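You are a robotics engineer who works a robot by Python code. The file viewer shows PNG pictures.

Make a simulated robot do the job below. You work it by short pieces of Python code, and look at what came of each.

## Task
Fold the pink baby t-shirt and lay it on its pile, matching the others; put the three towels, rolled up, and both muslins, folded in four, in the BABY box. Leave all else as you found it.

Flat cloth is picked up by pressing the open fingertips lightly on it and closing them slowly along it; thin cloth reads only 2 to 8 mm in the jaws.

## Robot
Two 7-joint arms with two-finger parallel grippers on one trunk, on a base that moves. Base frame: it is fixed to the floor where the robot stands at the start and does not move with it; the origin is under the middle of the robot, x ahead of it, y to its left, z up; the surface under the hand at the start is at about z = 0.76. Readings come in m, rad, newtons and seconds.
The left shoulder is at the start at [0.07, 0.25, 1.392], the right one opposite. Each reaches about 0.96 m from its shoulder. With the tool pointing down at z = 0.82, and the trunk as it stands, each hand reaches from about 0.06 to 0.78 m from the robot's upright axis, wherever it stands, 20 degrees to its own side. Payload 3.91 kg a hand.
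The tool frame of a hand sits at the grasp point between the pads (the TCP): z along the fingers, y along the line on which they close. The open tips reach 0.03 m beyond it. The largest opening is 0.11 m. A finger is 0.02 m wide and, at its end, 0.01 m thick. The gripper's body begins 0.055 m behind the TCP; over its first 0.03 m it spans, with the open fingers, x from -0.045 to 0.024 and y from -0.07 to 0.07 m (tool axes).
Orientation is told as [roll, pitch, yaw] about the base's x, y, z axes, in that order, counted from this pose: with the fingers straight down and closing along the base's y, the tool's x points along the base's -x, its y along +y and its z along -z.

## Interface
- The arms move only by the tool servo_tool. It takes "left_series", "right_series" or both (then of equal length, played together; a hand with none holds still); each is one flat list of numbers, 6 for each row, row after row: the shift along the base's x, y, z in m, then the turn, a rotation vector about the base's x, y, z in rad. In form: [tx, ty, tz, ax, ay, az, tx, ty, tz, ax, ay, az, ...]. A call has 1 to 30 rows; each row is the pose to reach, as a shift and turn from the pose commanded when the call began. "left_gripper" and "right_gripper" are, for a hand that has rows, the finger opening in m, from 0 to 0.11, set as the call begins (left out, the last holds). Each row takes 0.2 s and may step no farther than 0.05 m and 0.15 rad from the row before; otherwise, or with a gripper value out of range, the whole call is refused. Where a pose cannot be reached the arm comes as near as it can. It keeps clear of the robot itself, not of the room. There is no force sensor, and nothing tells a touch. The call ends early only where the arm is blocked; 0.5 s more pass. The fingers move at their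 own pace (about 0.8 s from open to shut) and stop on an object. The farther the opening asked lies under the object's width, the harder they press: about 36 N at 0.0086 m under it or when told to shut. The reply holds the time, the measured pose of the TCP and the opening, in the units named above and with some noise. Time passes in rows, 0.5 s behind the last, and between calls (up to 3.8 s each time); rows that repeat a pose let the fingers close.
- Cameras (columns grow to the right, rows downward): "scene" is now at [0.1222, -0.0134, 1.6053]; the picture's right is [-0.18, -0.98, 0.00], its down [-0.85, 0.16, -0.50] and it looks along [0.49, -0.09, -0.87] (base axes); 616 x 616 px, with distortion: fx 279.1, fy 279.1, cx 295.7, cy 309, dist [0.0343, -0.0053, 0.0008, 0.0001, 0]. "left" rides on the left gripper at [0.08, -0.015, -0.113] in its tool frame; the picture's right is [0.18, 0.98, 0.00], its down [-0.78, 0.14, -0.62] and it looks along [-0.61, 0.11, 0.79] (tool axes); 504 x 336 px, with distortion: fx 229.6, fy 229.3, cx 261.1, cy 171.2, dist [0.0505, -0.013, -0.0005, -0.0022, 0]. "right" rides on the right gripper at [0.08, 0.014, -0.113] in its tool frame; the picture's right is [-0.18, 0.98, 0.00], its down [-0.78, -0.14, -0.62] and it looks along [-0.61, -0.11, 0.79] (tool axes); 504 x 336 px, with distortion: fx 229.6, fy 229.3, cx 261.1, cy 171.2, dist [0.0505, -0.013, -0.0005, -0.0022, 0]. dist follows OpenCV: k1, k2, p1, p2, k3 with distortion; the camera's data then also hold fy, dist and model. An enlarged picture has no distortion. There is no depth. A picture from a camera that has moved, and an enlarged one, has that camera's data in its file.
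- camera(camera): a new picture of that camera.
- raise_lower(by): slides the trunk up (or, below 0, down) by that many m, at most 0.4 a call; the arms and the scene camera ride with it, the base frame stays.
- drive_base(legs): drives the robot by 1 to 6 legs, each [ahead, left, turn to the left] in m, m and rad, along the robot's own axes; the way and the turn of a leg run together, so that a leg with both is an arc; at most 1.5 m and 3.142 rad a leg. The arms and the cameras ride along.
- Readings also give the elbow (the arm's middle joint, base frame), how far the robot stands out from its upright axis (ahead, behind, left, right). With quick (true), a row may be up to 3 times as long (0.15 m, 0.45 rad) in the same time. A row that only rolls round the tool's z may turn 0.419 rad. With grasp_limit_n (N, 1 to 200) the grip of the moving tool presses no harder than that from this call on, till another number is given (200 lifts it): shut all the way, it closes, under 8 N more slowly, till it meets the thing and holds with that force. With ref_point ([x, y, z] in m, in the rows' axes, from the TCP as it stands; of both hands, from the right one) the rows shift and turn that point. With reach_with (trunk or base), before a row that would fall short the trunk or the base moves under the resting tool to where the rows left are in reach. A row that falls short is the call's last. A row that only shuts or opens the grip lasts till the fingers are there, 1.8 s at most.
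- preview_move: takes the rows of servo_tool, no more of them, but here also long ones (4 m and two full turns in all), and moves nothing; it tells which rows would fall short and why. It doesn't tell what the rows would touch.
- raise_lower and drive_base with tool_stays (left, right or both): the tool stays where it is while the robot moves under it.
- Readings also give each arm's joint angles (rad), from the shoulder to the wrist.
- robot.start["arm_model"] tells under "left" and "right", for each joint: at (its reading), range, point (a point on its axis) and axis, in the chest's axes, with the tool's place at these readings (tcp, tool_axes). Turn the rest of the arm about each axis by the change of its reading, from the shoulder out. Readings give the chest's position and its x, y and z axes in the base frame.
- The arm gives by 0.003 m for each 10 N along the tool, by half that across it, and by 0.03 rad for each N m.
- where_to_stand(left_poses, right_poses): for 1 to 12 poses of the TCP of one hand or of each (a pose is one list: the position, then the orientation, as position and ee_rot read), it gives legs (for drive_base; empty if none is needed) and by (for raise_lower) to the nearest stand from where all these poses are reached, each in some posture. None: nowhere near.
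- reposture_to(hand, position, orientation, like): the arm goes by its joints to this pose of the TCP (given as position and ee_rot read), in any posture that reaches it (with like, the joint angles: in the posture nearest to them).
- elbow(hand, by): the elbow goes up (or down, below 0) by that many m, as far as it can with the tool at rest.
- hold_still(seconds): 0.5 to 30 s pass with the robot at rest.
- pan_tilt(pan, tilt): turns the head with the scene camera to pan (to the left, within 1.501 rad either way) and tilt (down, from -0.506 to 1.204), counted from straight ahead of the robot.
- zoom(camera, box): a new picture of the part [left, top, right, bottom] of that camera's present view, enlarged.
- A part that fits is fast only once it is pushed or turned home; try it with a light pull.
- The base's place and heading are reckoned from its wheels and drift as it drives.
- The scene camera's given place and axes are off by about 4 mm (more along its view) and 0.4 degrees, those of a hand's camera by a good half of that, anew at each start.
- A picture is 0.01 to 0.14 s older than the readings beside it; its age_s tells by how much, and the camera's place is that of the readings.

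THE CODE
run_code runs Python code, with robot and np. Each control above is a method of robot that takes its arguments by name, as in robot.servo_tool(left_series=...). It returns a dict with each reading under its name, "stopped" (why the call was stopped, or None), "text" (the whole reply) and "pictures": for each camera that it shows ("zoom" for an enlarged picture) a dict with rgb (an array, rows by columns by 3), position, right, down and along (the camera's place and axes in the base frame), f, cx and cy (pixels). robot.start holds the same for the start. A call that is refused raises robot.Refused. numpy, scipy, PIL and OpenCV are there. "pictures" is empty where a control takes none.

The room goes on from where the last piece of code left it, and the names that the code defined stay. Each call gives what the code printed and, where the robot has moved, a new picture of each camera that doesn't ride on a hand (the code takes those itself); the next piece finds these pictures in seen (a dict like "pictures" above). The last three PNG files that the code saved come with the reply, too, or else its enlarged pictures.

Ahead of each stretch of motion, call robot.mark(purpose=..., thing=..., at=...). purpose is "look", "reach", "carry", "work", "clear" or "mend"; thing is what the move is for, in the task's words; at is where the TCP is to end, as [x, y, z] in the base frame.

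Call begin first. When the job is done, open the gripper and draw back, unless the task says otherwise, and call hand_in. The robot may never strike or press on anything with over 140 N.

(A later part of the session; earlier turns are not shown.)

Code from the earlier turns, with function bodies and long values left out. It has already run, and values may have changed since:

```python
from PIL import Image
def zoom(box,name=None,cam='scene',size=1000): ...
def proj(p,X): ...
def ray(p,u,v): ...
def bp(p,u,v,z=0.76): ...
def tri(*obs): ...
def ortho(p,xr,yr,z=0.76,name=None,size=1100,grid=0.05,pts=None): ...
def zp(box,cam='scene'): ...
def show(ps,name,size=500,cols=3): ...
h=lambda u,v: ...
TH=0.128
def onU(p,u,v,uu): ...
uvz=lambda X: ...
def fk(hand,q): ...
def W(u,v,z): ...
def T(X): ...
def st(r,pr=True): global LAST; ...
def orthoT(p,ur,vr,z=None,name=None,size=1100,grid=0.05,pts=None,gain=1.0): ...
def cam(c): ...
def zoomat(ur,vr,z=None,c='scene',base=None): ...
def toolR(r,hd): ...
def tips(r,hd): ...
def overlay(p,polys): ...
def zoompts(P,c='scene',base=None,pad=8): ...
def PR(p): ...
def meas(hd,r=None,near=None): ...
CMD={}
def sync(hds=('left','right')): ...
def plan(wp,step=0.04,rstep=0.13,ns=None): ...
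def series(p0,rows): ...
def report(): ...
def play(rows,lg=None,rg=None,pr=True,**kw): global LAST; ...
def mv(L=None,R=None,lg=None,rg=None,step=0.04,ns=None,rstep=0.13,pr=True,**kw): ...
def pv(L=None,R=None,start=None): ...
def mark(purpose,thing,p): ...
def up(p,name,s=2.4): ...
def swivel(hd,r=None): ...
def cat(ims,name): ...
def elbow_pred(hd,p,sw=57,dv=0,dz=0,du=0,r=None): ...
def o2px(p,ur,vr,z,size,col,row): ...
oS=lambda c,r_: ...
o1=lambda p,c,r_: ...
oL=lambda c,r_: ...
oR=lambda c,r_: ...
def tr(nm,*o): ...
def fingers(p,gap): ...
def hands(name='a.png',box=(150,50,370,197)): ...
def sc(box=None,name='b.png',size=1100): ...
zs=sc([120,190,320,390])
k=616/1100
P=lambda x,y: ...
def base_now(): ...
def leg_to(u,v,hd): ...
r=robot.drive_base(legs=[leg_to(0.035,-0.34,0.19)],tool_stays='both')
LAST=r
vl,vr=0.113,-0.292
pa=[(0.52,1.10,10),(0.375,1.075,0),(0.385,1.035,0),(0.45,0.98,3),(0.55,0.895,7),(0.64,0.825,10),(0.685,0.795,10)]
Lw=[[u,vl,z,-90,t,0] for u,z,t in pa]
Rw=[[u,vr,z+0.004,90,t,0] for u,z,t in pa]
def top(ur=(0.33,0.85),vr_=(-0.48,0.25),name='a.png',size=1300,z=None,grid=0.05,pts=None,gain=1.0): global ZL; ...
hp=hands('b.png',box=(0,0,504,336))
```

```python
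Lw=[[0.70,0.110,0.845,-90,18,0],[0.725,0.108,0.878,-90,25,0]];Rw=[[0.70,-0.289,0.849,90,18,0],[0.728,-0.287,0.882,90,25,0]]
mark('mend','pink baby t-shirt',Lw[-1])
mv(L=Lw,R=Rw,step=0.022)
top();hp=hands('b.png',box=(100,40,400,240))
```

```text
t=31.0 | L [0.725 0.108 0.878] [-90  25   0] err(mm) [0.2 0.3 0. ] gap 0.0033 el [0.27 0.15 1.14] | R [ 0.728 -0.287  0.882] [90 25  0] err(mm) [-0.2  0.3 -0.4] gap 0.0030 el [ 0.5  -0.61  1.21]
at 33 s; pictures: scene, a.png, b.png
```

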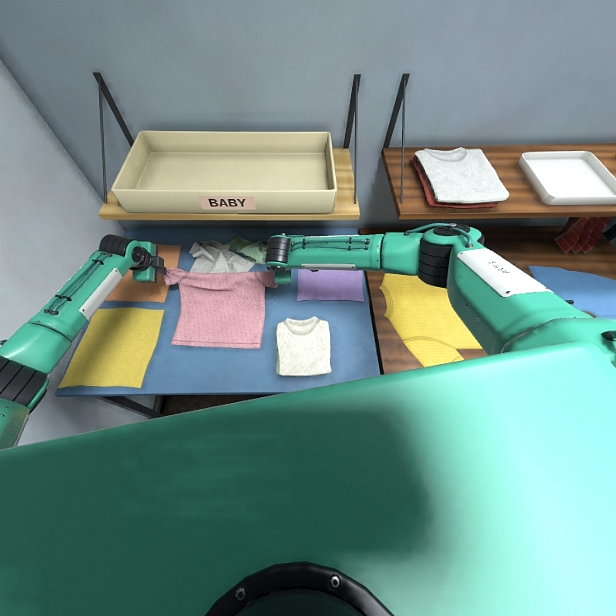

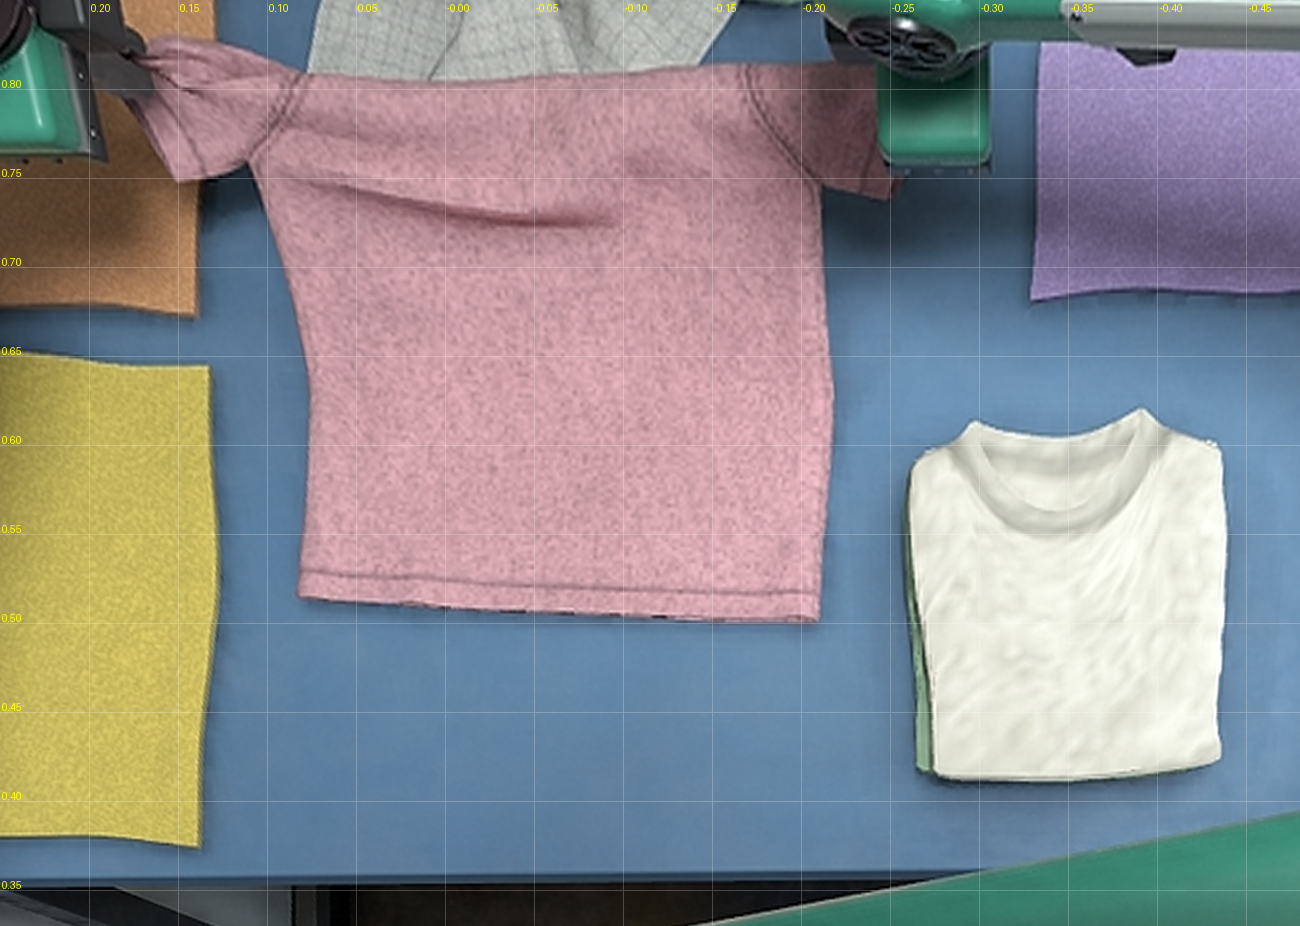

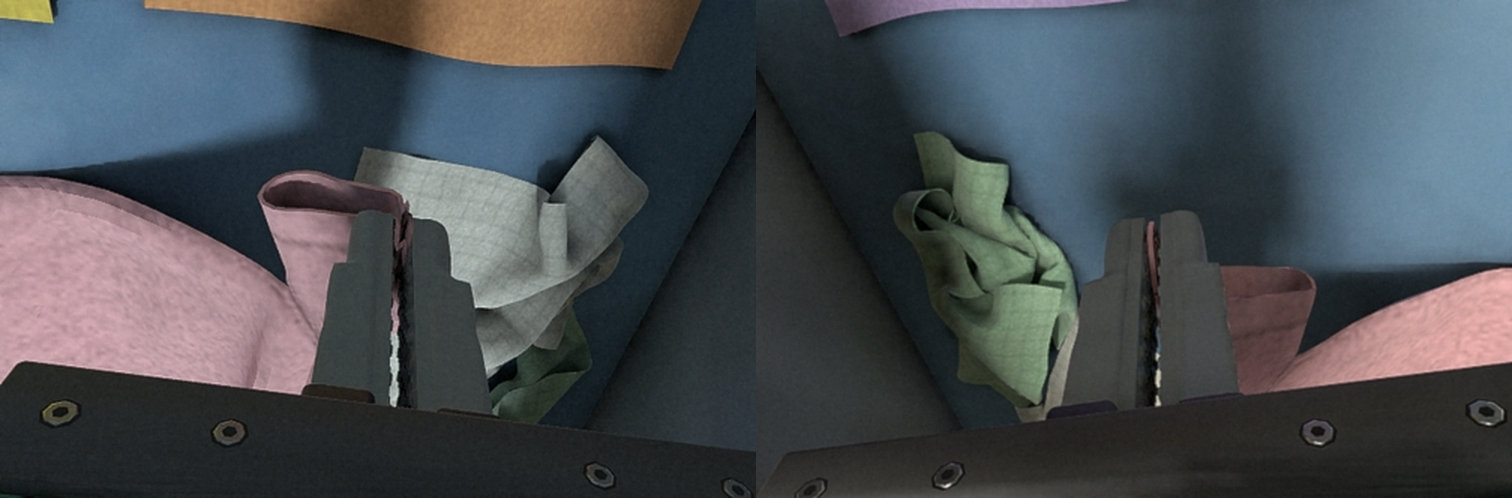

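```python
Lw=[[0.727,0.085,0.865,-90,15,0]];Rw=[[0.730,-0.262,0.869,90,15,0]]
Lw=[[0.722,0.087,0.858,-90,18,-6]];Rw=[[0.727,-0.264,0.862,90,18,6]]
mark('mend','pink baby t-shirt',Lw[-1])
mv(L=Lw,R=Rw,step=0.012)
top();hp=hands('b.png',box=(100,40,400,240))
```

```text
t=34.3 | L [0.722 0.088 0.858] [-90  18  -6] err(mm) [-0.1  1.2  0. ] gap 0.0033 el [0.29 0.13 1.14] | R [ 0.727 -0.264  0.861] [90 18  6] err(mm) [ 0.4  0.2 -0.6] gap 0.0030 el [ 0.5 -0.6  1.2]
at 35 s; pictures: scene, a.png, b.png
```

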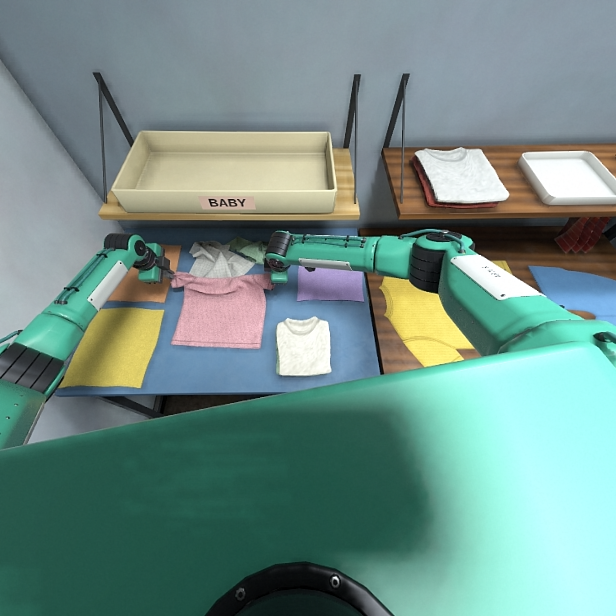

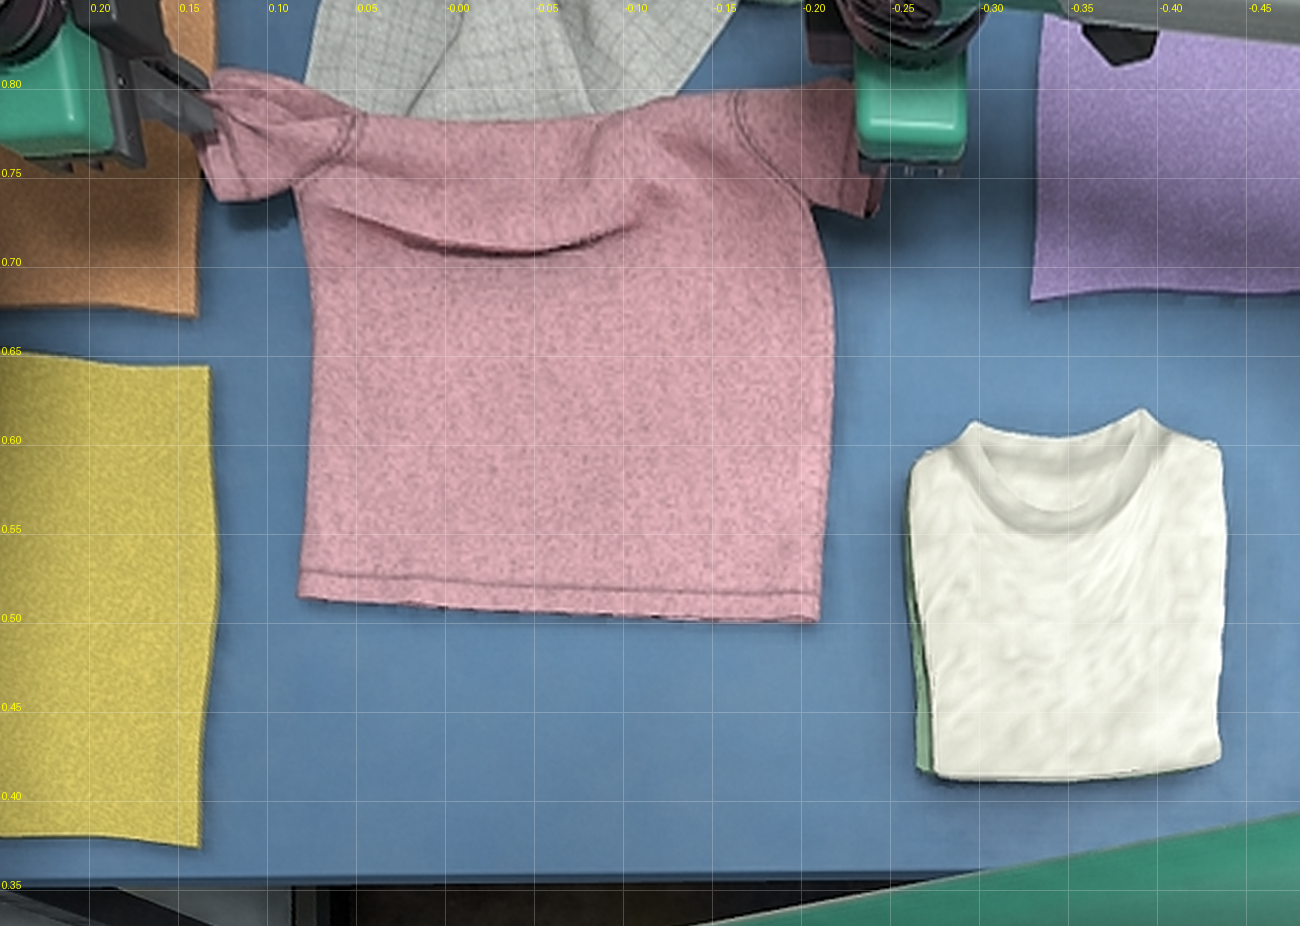

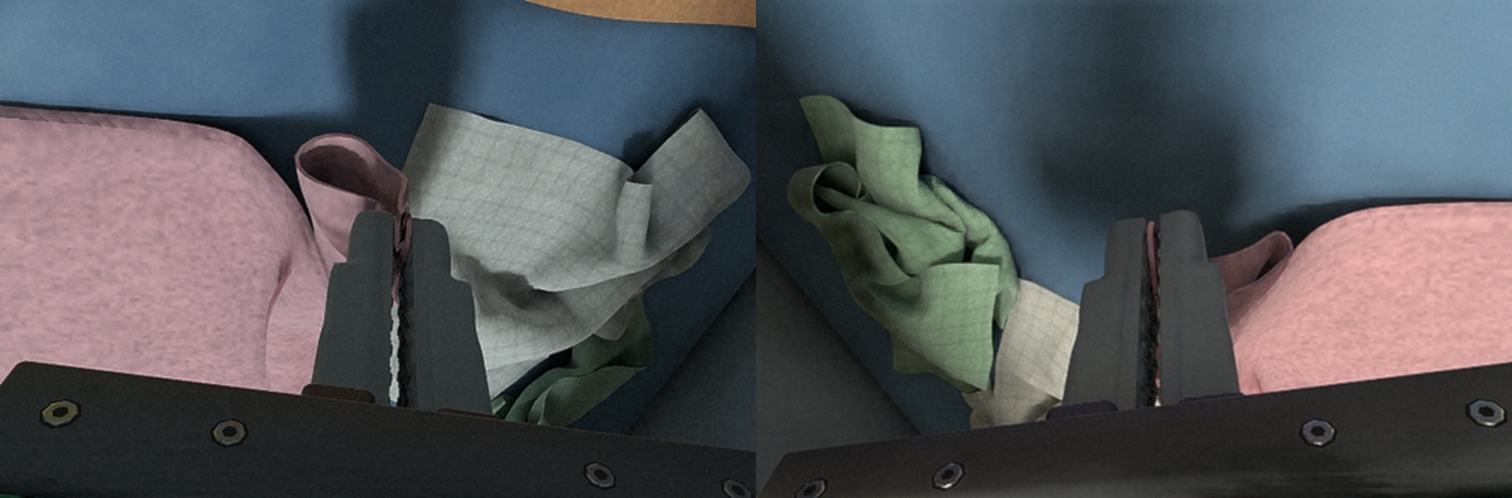

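```python
Lw=[[0.70,0.092,0.832,-90,8,-4],[0.66,0.10,0.812,-90,-4,0],[0.62,0.11,0.80,-90,-12,0]]
Rw=[[0.707,-0.268,0.836,90,8,4],[0.668,-0.272,0.816,90,-4,0],[0.63,-0.275,0.808,90,-12,0]]
pv(L=Lw,R=Rw)
mark('mend','pink baby t-shirt',Lw[-1])
mv(L=Lw,R=Rw,step=0.016)
top();hp=hands('b.png',box=(100,40,400,240))
```

```text
every row is in reach
t=36.6 | L [0.62  0.111 0.8  ] [-90 -12   0] err(mm) [ 0.1  1.1 -0.1] gap 0.0033 el [0.32 0.11 1.15] | R [ 0.629 -0.275  0.808] [ 90 -12   0] err(mm) [-0.7 -0.1 -0.2] gap 0.0030 el [ 0.48 -0.56  1.17]
at 37 s; pictures: scene, a.png, b.png
```

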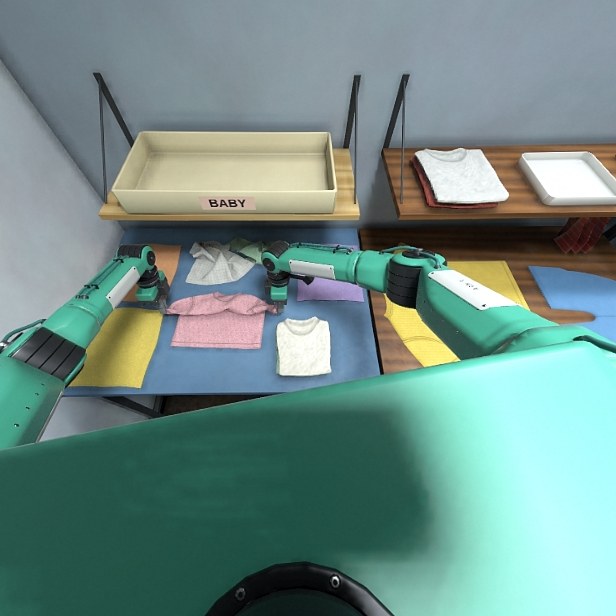

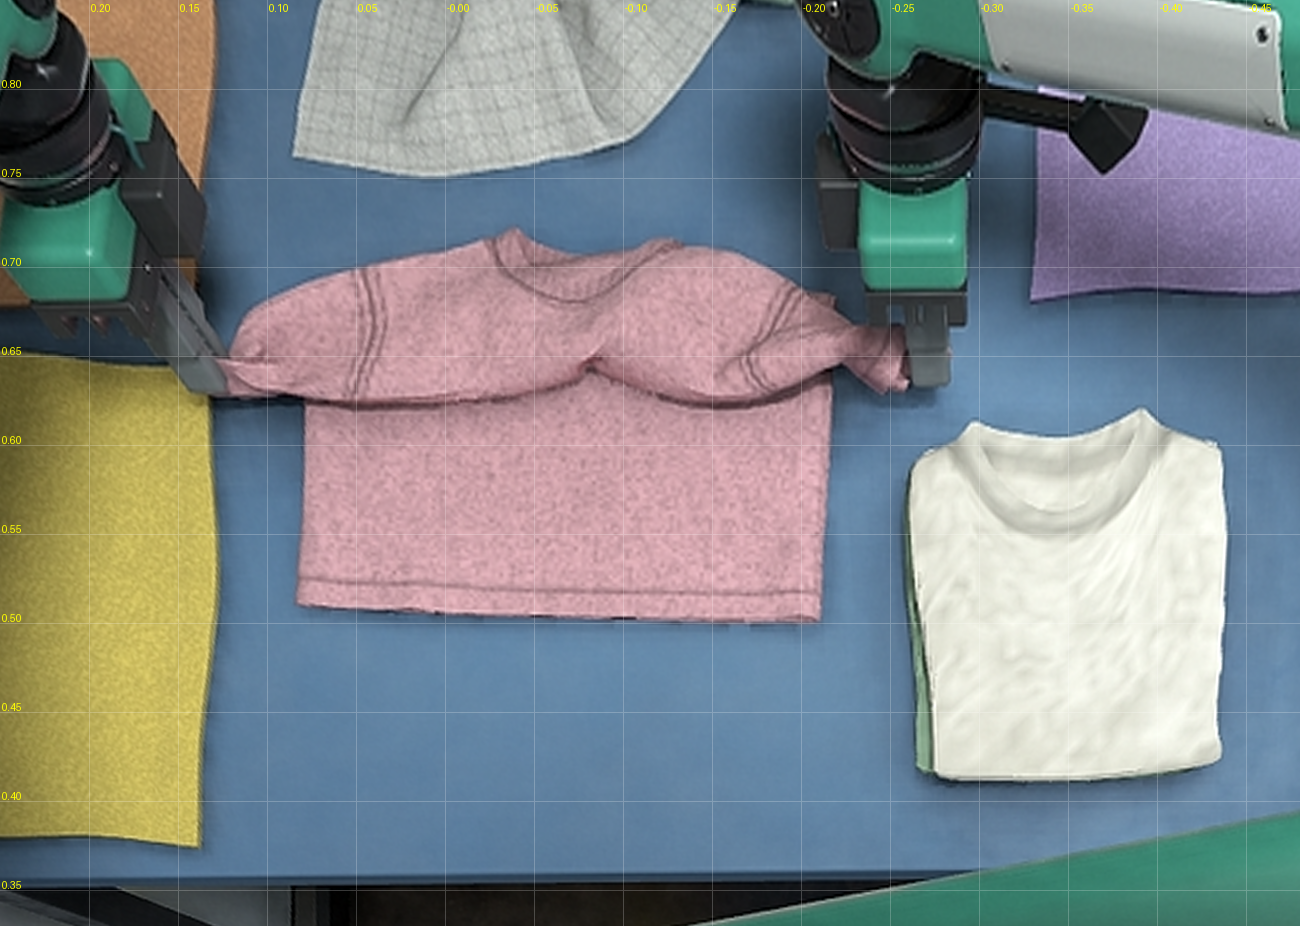

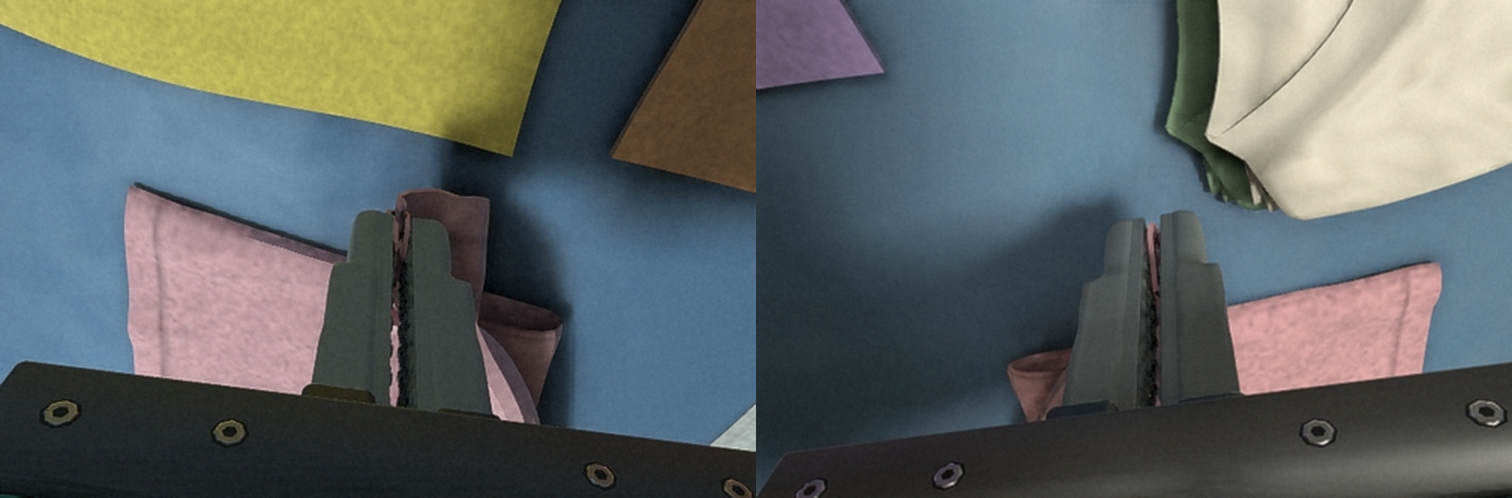

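```python
Lw=[[0.645,0.112,0.778,-90,-15,0]];Rw=[[0.655,-0.277,0.783,90,-15,0]]
mark('mend','pink baby t-shirt',Lw[-1])
mv(L=Lw,R=Rw,step=0.015)
Lh=[0.527,0.070,0.815,0,0,0];Rh=[0.530,-0.205,0.82,0,0,0]
mark('reach','pink baby t-shirt',Lh)
Lc,Rc=list(CMD['left']),list(CMD['right'])
mv(L=[Lc,[0.64,0.122,0.83,-80,-10,0],[0.58,0.095,0.85,-40,-4,0],Lh],R=[Rc,[0.655,-0.285,0.838,80,-10,0],[0.59,-0.245,0.86,40,-4,0],Rh],lg=0.04,rg=0.04,ns=[2,None,None,None],rstep=0.14)
top();hp=hands('b.png',box=(100,20,400,220))
```

```text
{'left hand out of reach, approached as far as the arm can': 'row 3 (row 3: the arm is stretched; short by 0.009 m and 0.017 rad)'}
t=38.1 | L [0.642 0.113 0.782] [-90 -14   0] err(mm) [-3.   1.3  4. ] gap 0.0033 el [0.38 0.02 1.18] | R [ 0.655 -0.277  0.783] [ 90 -15   0] err(mm) [ 0.   0.3 -0.3] gap 0.0030 el [ 0.48 -0.51  1.16] 
t=42.2 | L [0.52  0.072 0.821] [0 0 1] err(mm) [-7.1  1.6  5.7] gap 0.0403 el [0.16 0.16 1.09] | R [ 0.529 -0.204  0.82 ] [0 0 0] err(mm) [-0.7  0.6 -0.1] gap 0.0400 el [ 0.45 -0.56  1.13]
at 42 s; pictures: scene, a.png, b.png
```

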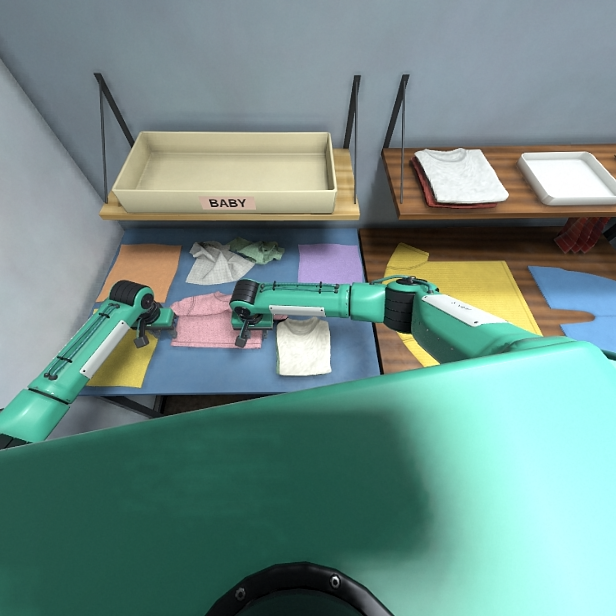

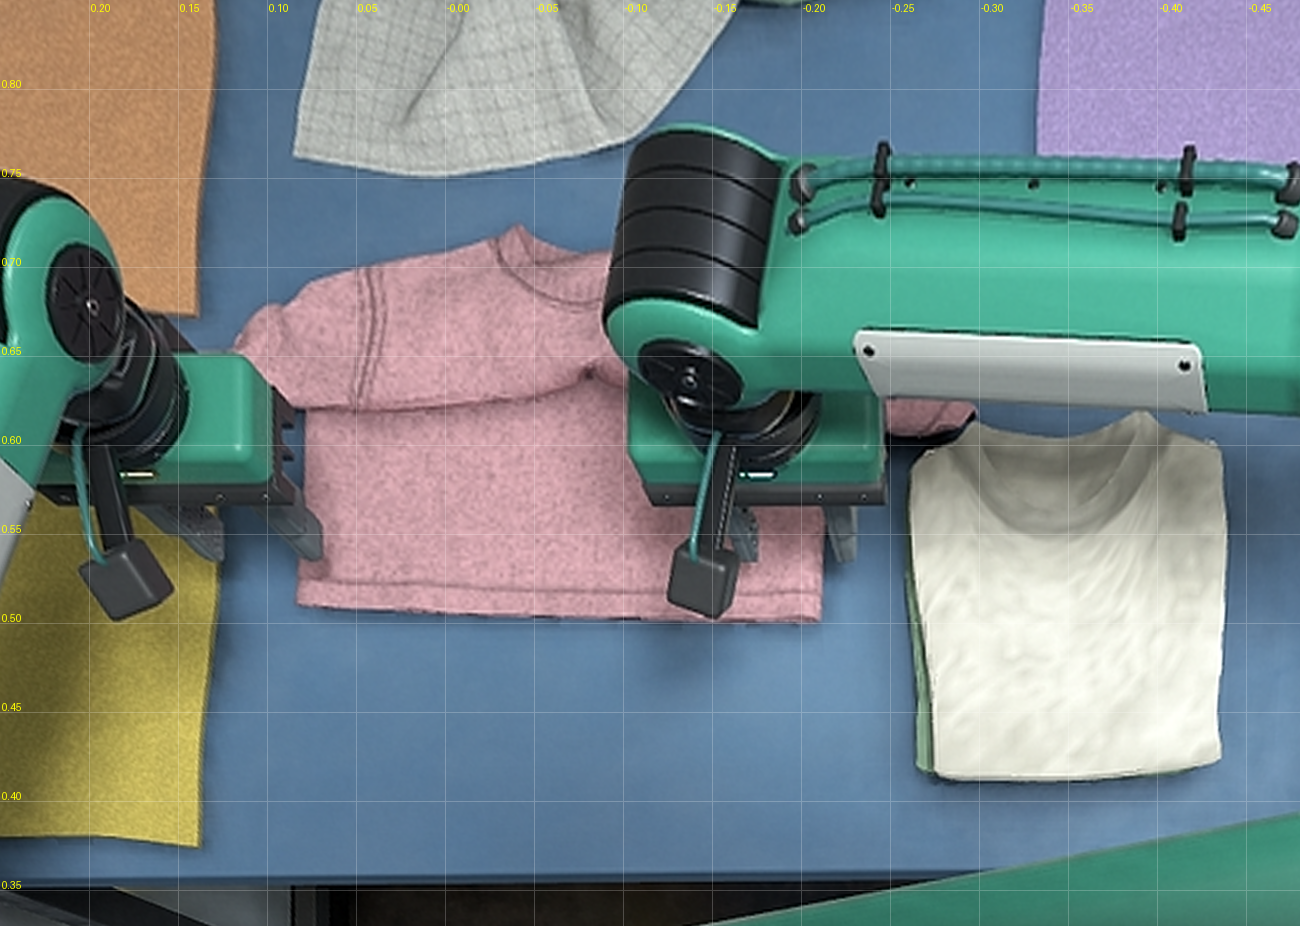

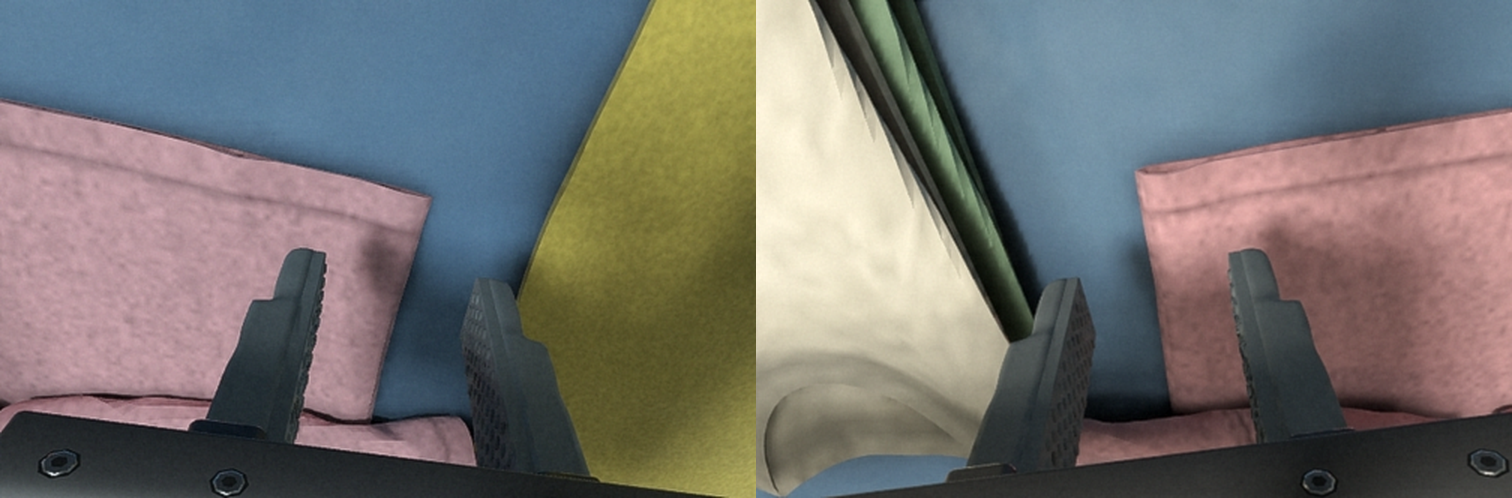

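```python
sync()
_play=play
def play(rows,lg=None,rg=None,pr=True,**kw):
    global LAST
    N=len(next(iter(rows.values())));nc=int(np.ceil(N/30));per=int(np.ceil(N/nc))
    for i in range(0,N,per):
        a={}
        for h_ in rows:a[h_+'_series']=series(CMD[h_],rows[h_][i:i+per])
        if lg is not None and 'left' in rows:a['left_gripper']=float(lg)
        if rg is not None and 'right' in rows:a['right_gripper']=float(rg)
        r=robot.servo_tool(**a,**kw);LAST=r
        extra={k:r[k] for k in r if k not in robot.start and k!='pictures'}
        if extra:print(extra)
        if r.get('stopped') or any('out of reach' in k for k in extra):
            print('STOPPED',r['stopped']);report();sync(list(rows));raise RuntimeError('stopped')
        for h_ in rows:CMD[h_]=np.array(rows[h_][i:i+per][-1])
    if pr:report()
    return r
def hb(k,x,y,z):
    p=hp[k];return T(bp(p,(x-756*k)/1.5,y/1.5,z))
cl=hb(0,431,199,0.759);cr=hb(1,1137,171,0.763)
print(cl,hb(0,375,420,0.759),cr,hb(1,1170,412,0.763))
Lg=[cl[0]+0.013,cl[1]-0.013,0.758,0,0,0];Rg=[cr[0]+0.013,cr[1]+0.013,0.760,0,0,0]
mark('reach','pink baby t-shirt',Lg)
def above(p,d): q=list(p);q[2]+=d;return q
mv(L=[above(Lg,0.018),Lg],R=[above(Rg,0.018),Rg],step=[0.025,0.01])
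hp=hands('b.png')
```

```text
[0.51484413 0.08261803 0.759     ] [0.62369055 0.07908781 0.759     ] [ 0.51382283 -0.21000966  0.763     ] [ 0.62400581 -0.21751085  0.763     ]
t=43.2 | L [0.527 0.069 0.762] [0 0 0] err(mm) [-1.  -0.8  3.7] gap 0.0403 el [0.17 0.14 1.08] | R [ 0.527 -0.197  0.766] [0 0 0] err(mm) [ 0.7 -0.4  5.6] gap 0.0400 el [ 0.43 -0.54  1.11]
at 43 s; pictures: scene, b.png
```

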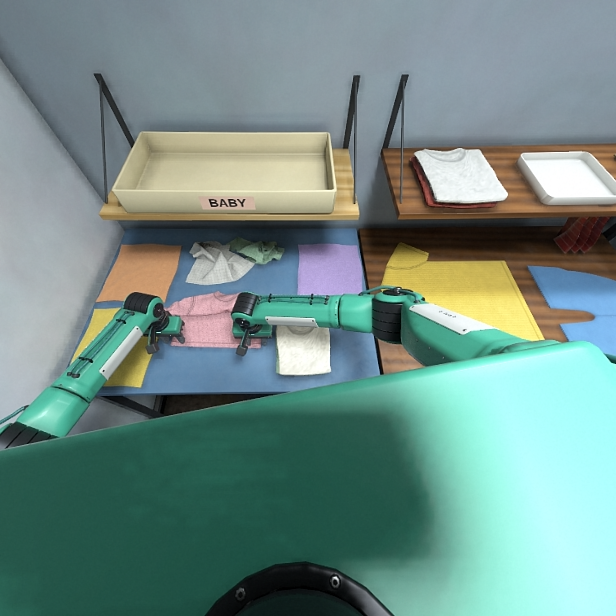

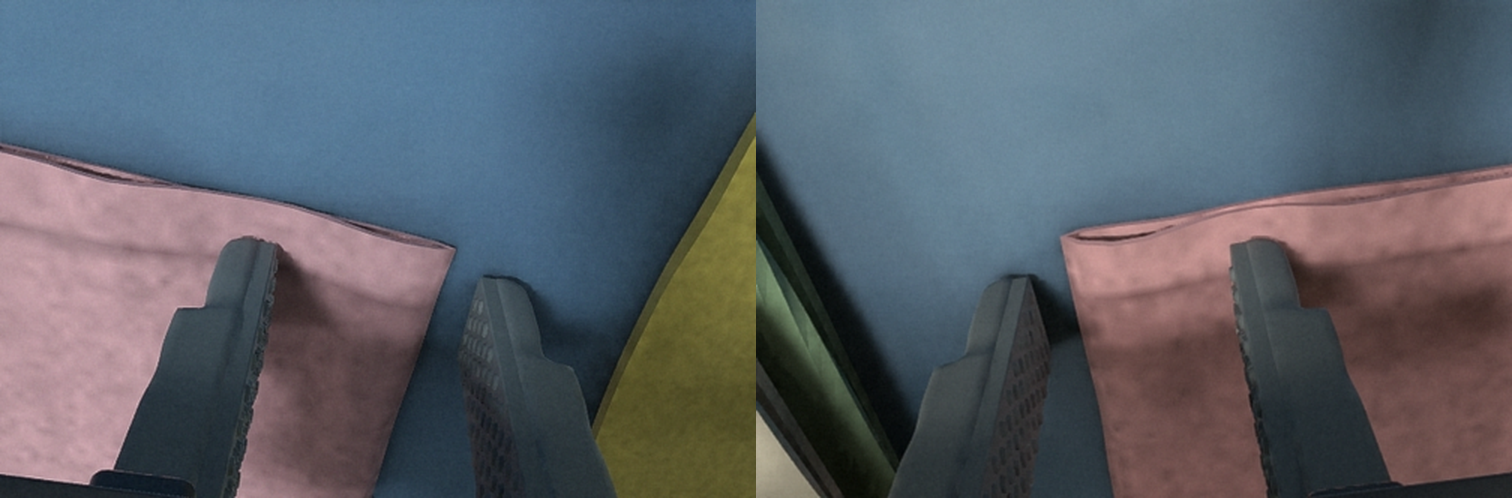

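```python
Lg[2]=0.7595;Rg[2]=0.7635
mv(L=[Lg],R=[Rg],lg=0,rg=0,grasp_limit_n=30,ns=[4])
hp=hands('c.png')
Lw=[[0.50,Lg[1]-0.004,0.772,0,0,0],[0.378,Lg[1]-0.004,0.772,0,0,0]];Rw=[[0.50,Rg[1]+0.002,0.776,0,0,0],[0.378,Rg[1]+0.002,0.776,0,0,0]]
print(elbow_pred('left',Lw[-1],65))
mark('work','pink baby t-shirt',Lw[-1])
if LAST['left_finger_gap']>0.001 and LAST['right_finger_gap']>0.001: mv(L=Lw,R=Rw,step=0.02)
top();hp=hands('b.png',box=(100,20,400,220))
```

```text
t=45.7 | L [0.528 0.067 0.762] [0 0 0] err(mm) [ 0.4 -2.7  2. ] gap 0.0033 el [0.17 0.14 1.08] | R [ 0.527 -0.195  0.766] [0 0 0] err(mm) [0.5 2.1 2.6] gap 0.0041 el [ 0.43 -0.53  1.11] 
(array([0.047, 0.194, 1.097]), np.float64(0.534), np.float64(1.28))
t=48.0 | L [0.377 0.063 0.772] [0 0 0] err(mm) [-1.  -2.2 -0.1] gap 0.0033 el [0.04 0.19 1.1 ] | R [ 0.378 -0.194  0.776] [0 0 0] err(mm) [-0.1  0.7 -0.1] gap 0.0041 el [ 0.4  -0.56  1.08]
at 48 s; pictures: scene, c.png, a.png, b.png
```

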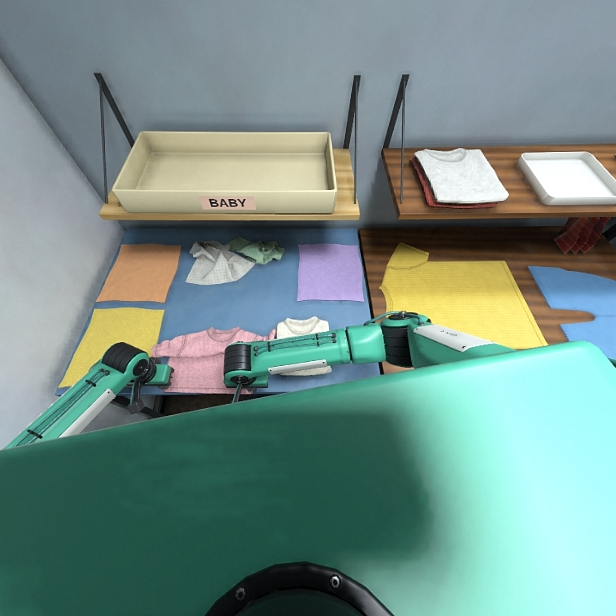

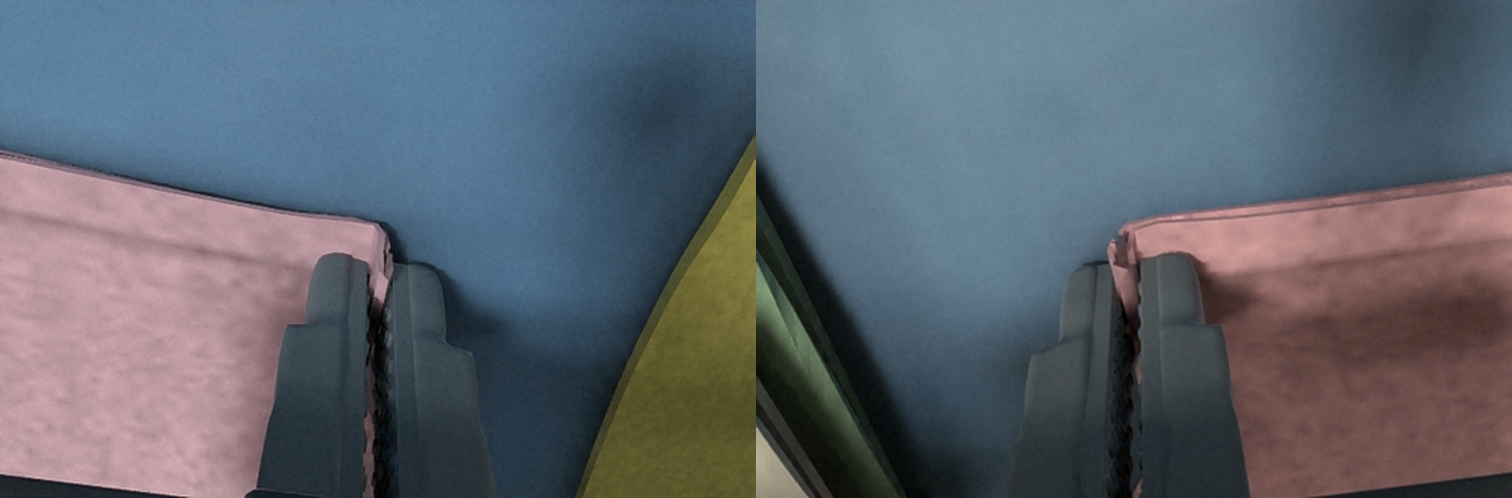

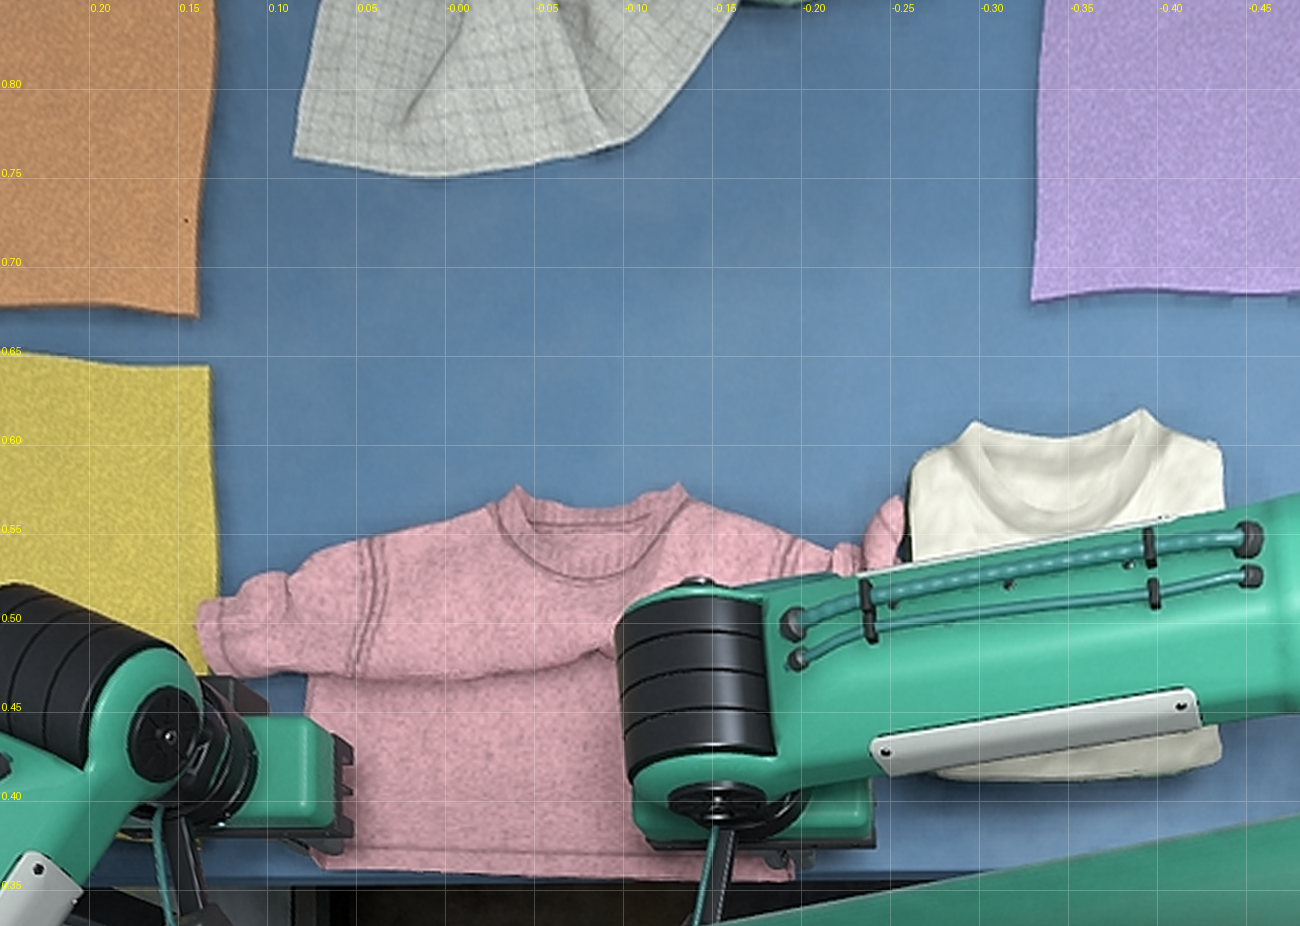

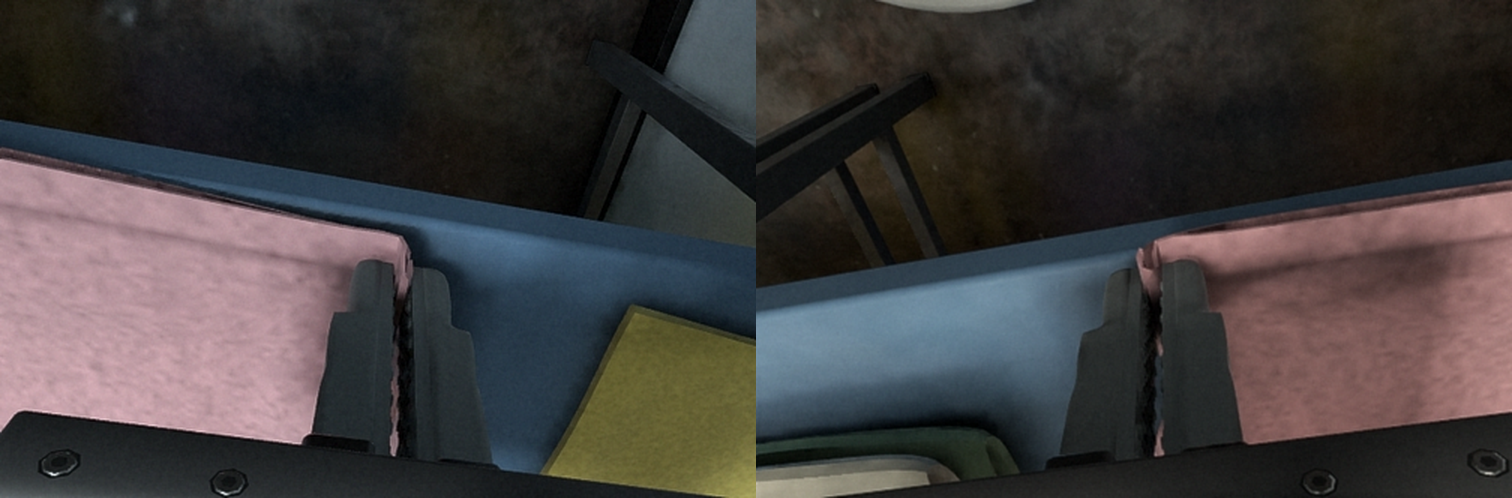

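```python
top((0.47,0.63),(-0.2,0.04),name='a.png',size=1100,grid=0.025,z=0.765)
top((0.49,0.65),(-0.46,-0.22),name='b.png',size=1100,grid=0.025,z=0.785)
```

```text
at 48 s; pictures: a.png, b.png
```

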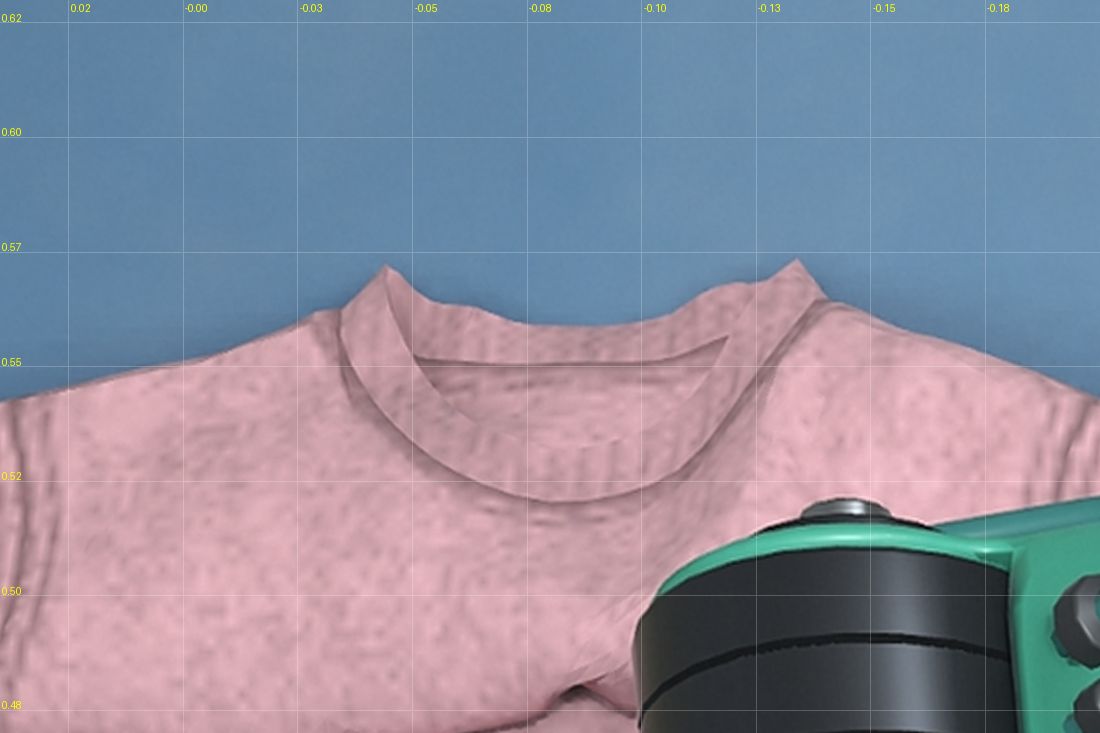

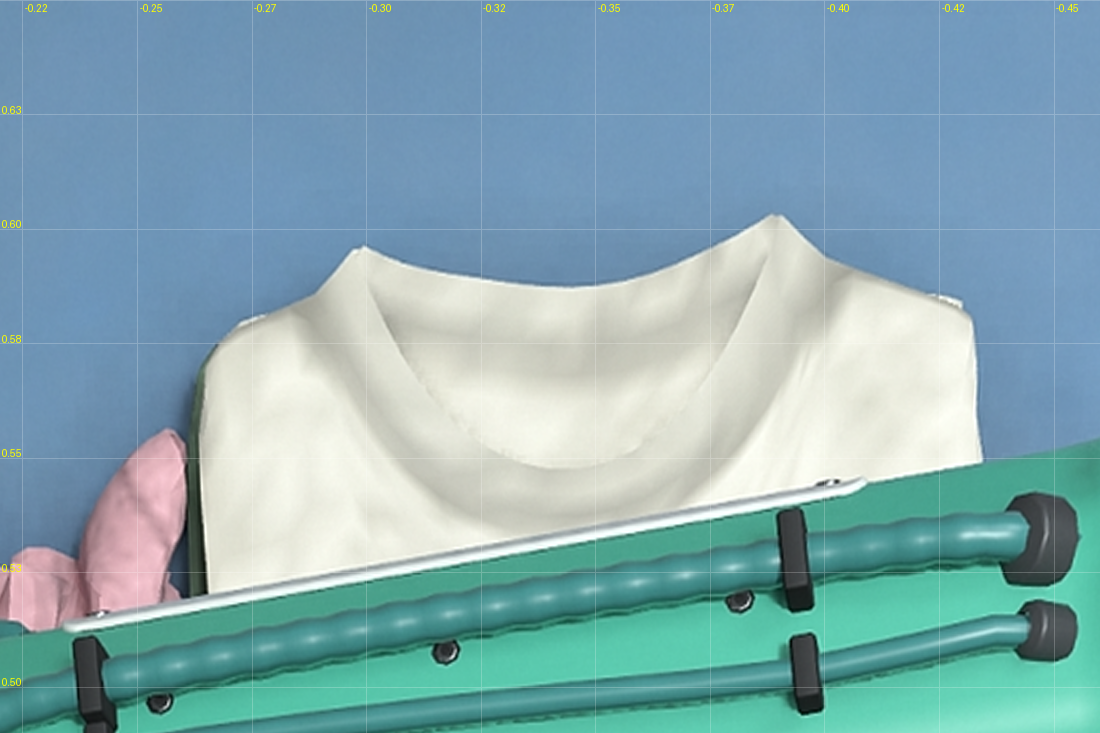

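```python
Lw=[[0.40,0.072,0.87,0,-8,0],[0.42,0.083,1.02,0,-8,0],[0.41,0.087,1.14,0,0,0]]
Rw=[[0.405,-0.187,0.874,0,-8,0],[0.427,-0.175,1.024,0,-8,0],[0.418,-0.171,1.144,0,0,0]]
for w in Lw:print(elbow_pred('left',w,62),elbow_pred('left',w,75)[0])
for w in Rw:print(elbow_pred('right',w,62))
pv(L=Lw,R=Rw)
```

```text
(array([0.089, 0.212, 1.117]), np.float64(0.507), np.float64(1.62)) [0.114 0.248 1.165]
(array([0.126, 0.248, 1.168]), np.float64(0.454), np.float64(1.88)) [0.137 0.28  1.23 ]
(array([0.125, 0.277, 1.218]), np.float64(0.393), np.float64(1.96)) [0.119 0.305 1.287]
(array([ 0.447, -0.555,  1.127]), np.float64(0.565), np.float64(1.47))
(array([ 0.488, -0.54 ,  1.183]), np.float64(0.523), np.float64(1.71))
(array([ 0.511, -0.506,  1.235]), np.float64(0.481), np.float64(1.92))
every row is in reach
at 48 s; pictures: scene
```

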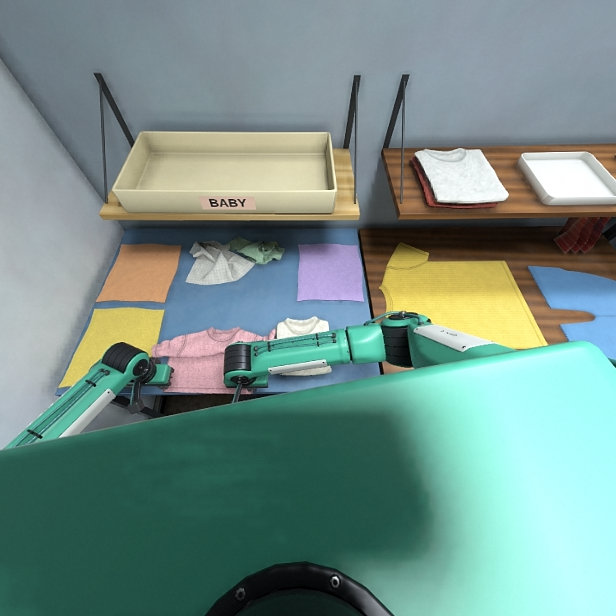

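```python
Lw=[[0.41,0.070,0.87,0,-6,0],[0.44,0.078,1.02,0,-4,0],[0.44,0.083,1.145,0,4,0]]
Rw=[[0.415,-0.188,0.874,0,-6,0],[0.447,-0.180,1.024,0,-4,0],[0.448,-0.175,1.149,0,4,0]]
mark('work','pink baby t-shirt',Lw[-1])
mv(L=Lw,R=Rw,step=0.032)
sc([90,210,340,460],'a.png');hp=hands('b.png',box=(0,0,504,336))
```

```text
t=51.2 | L [0.439 0.082 1.145] [0 4 0] err(mm) [-0.8 -0.8 -0.2] gap 0.0033 el [0.13 0.29 1.26] | R [ 0.448 -0.174  1.149] [0 4 0] err(mm) [-0.   1.   0.4] gap 0.0041 el [ 0.54 -0.53  1.33]
at 52 s; pictures: scene, a.png, b.png
```

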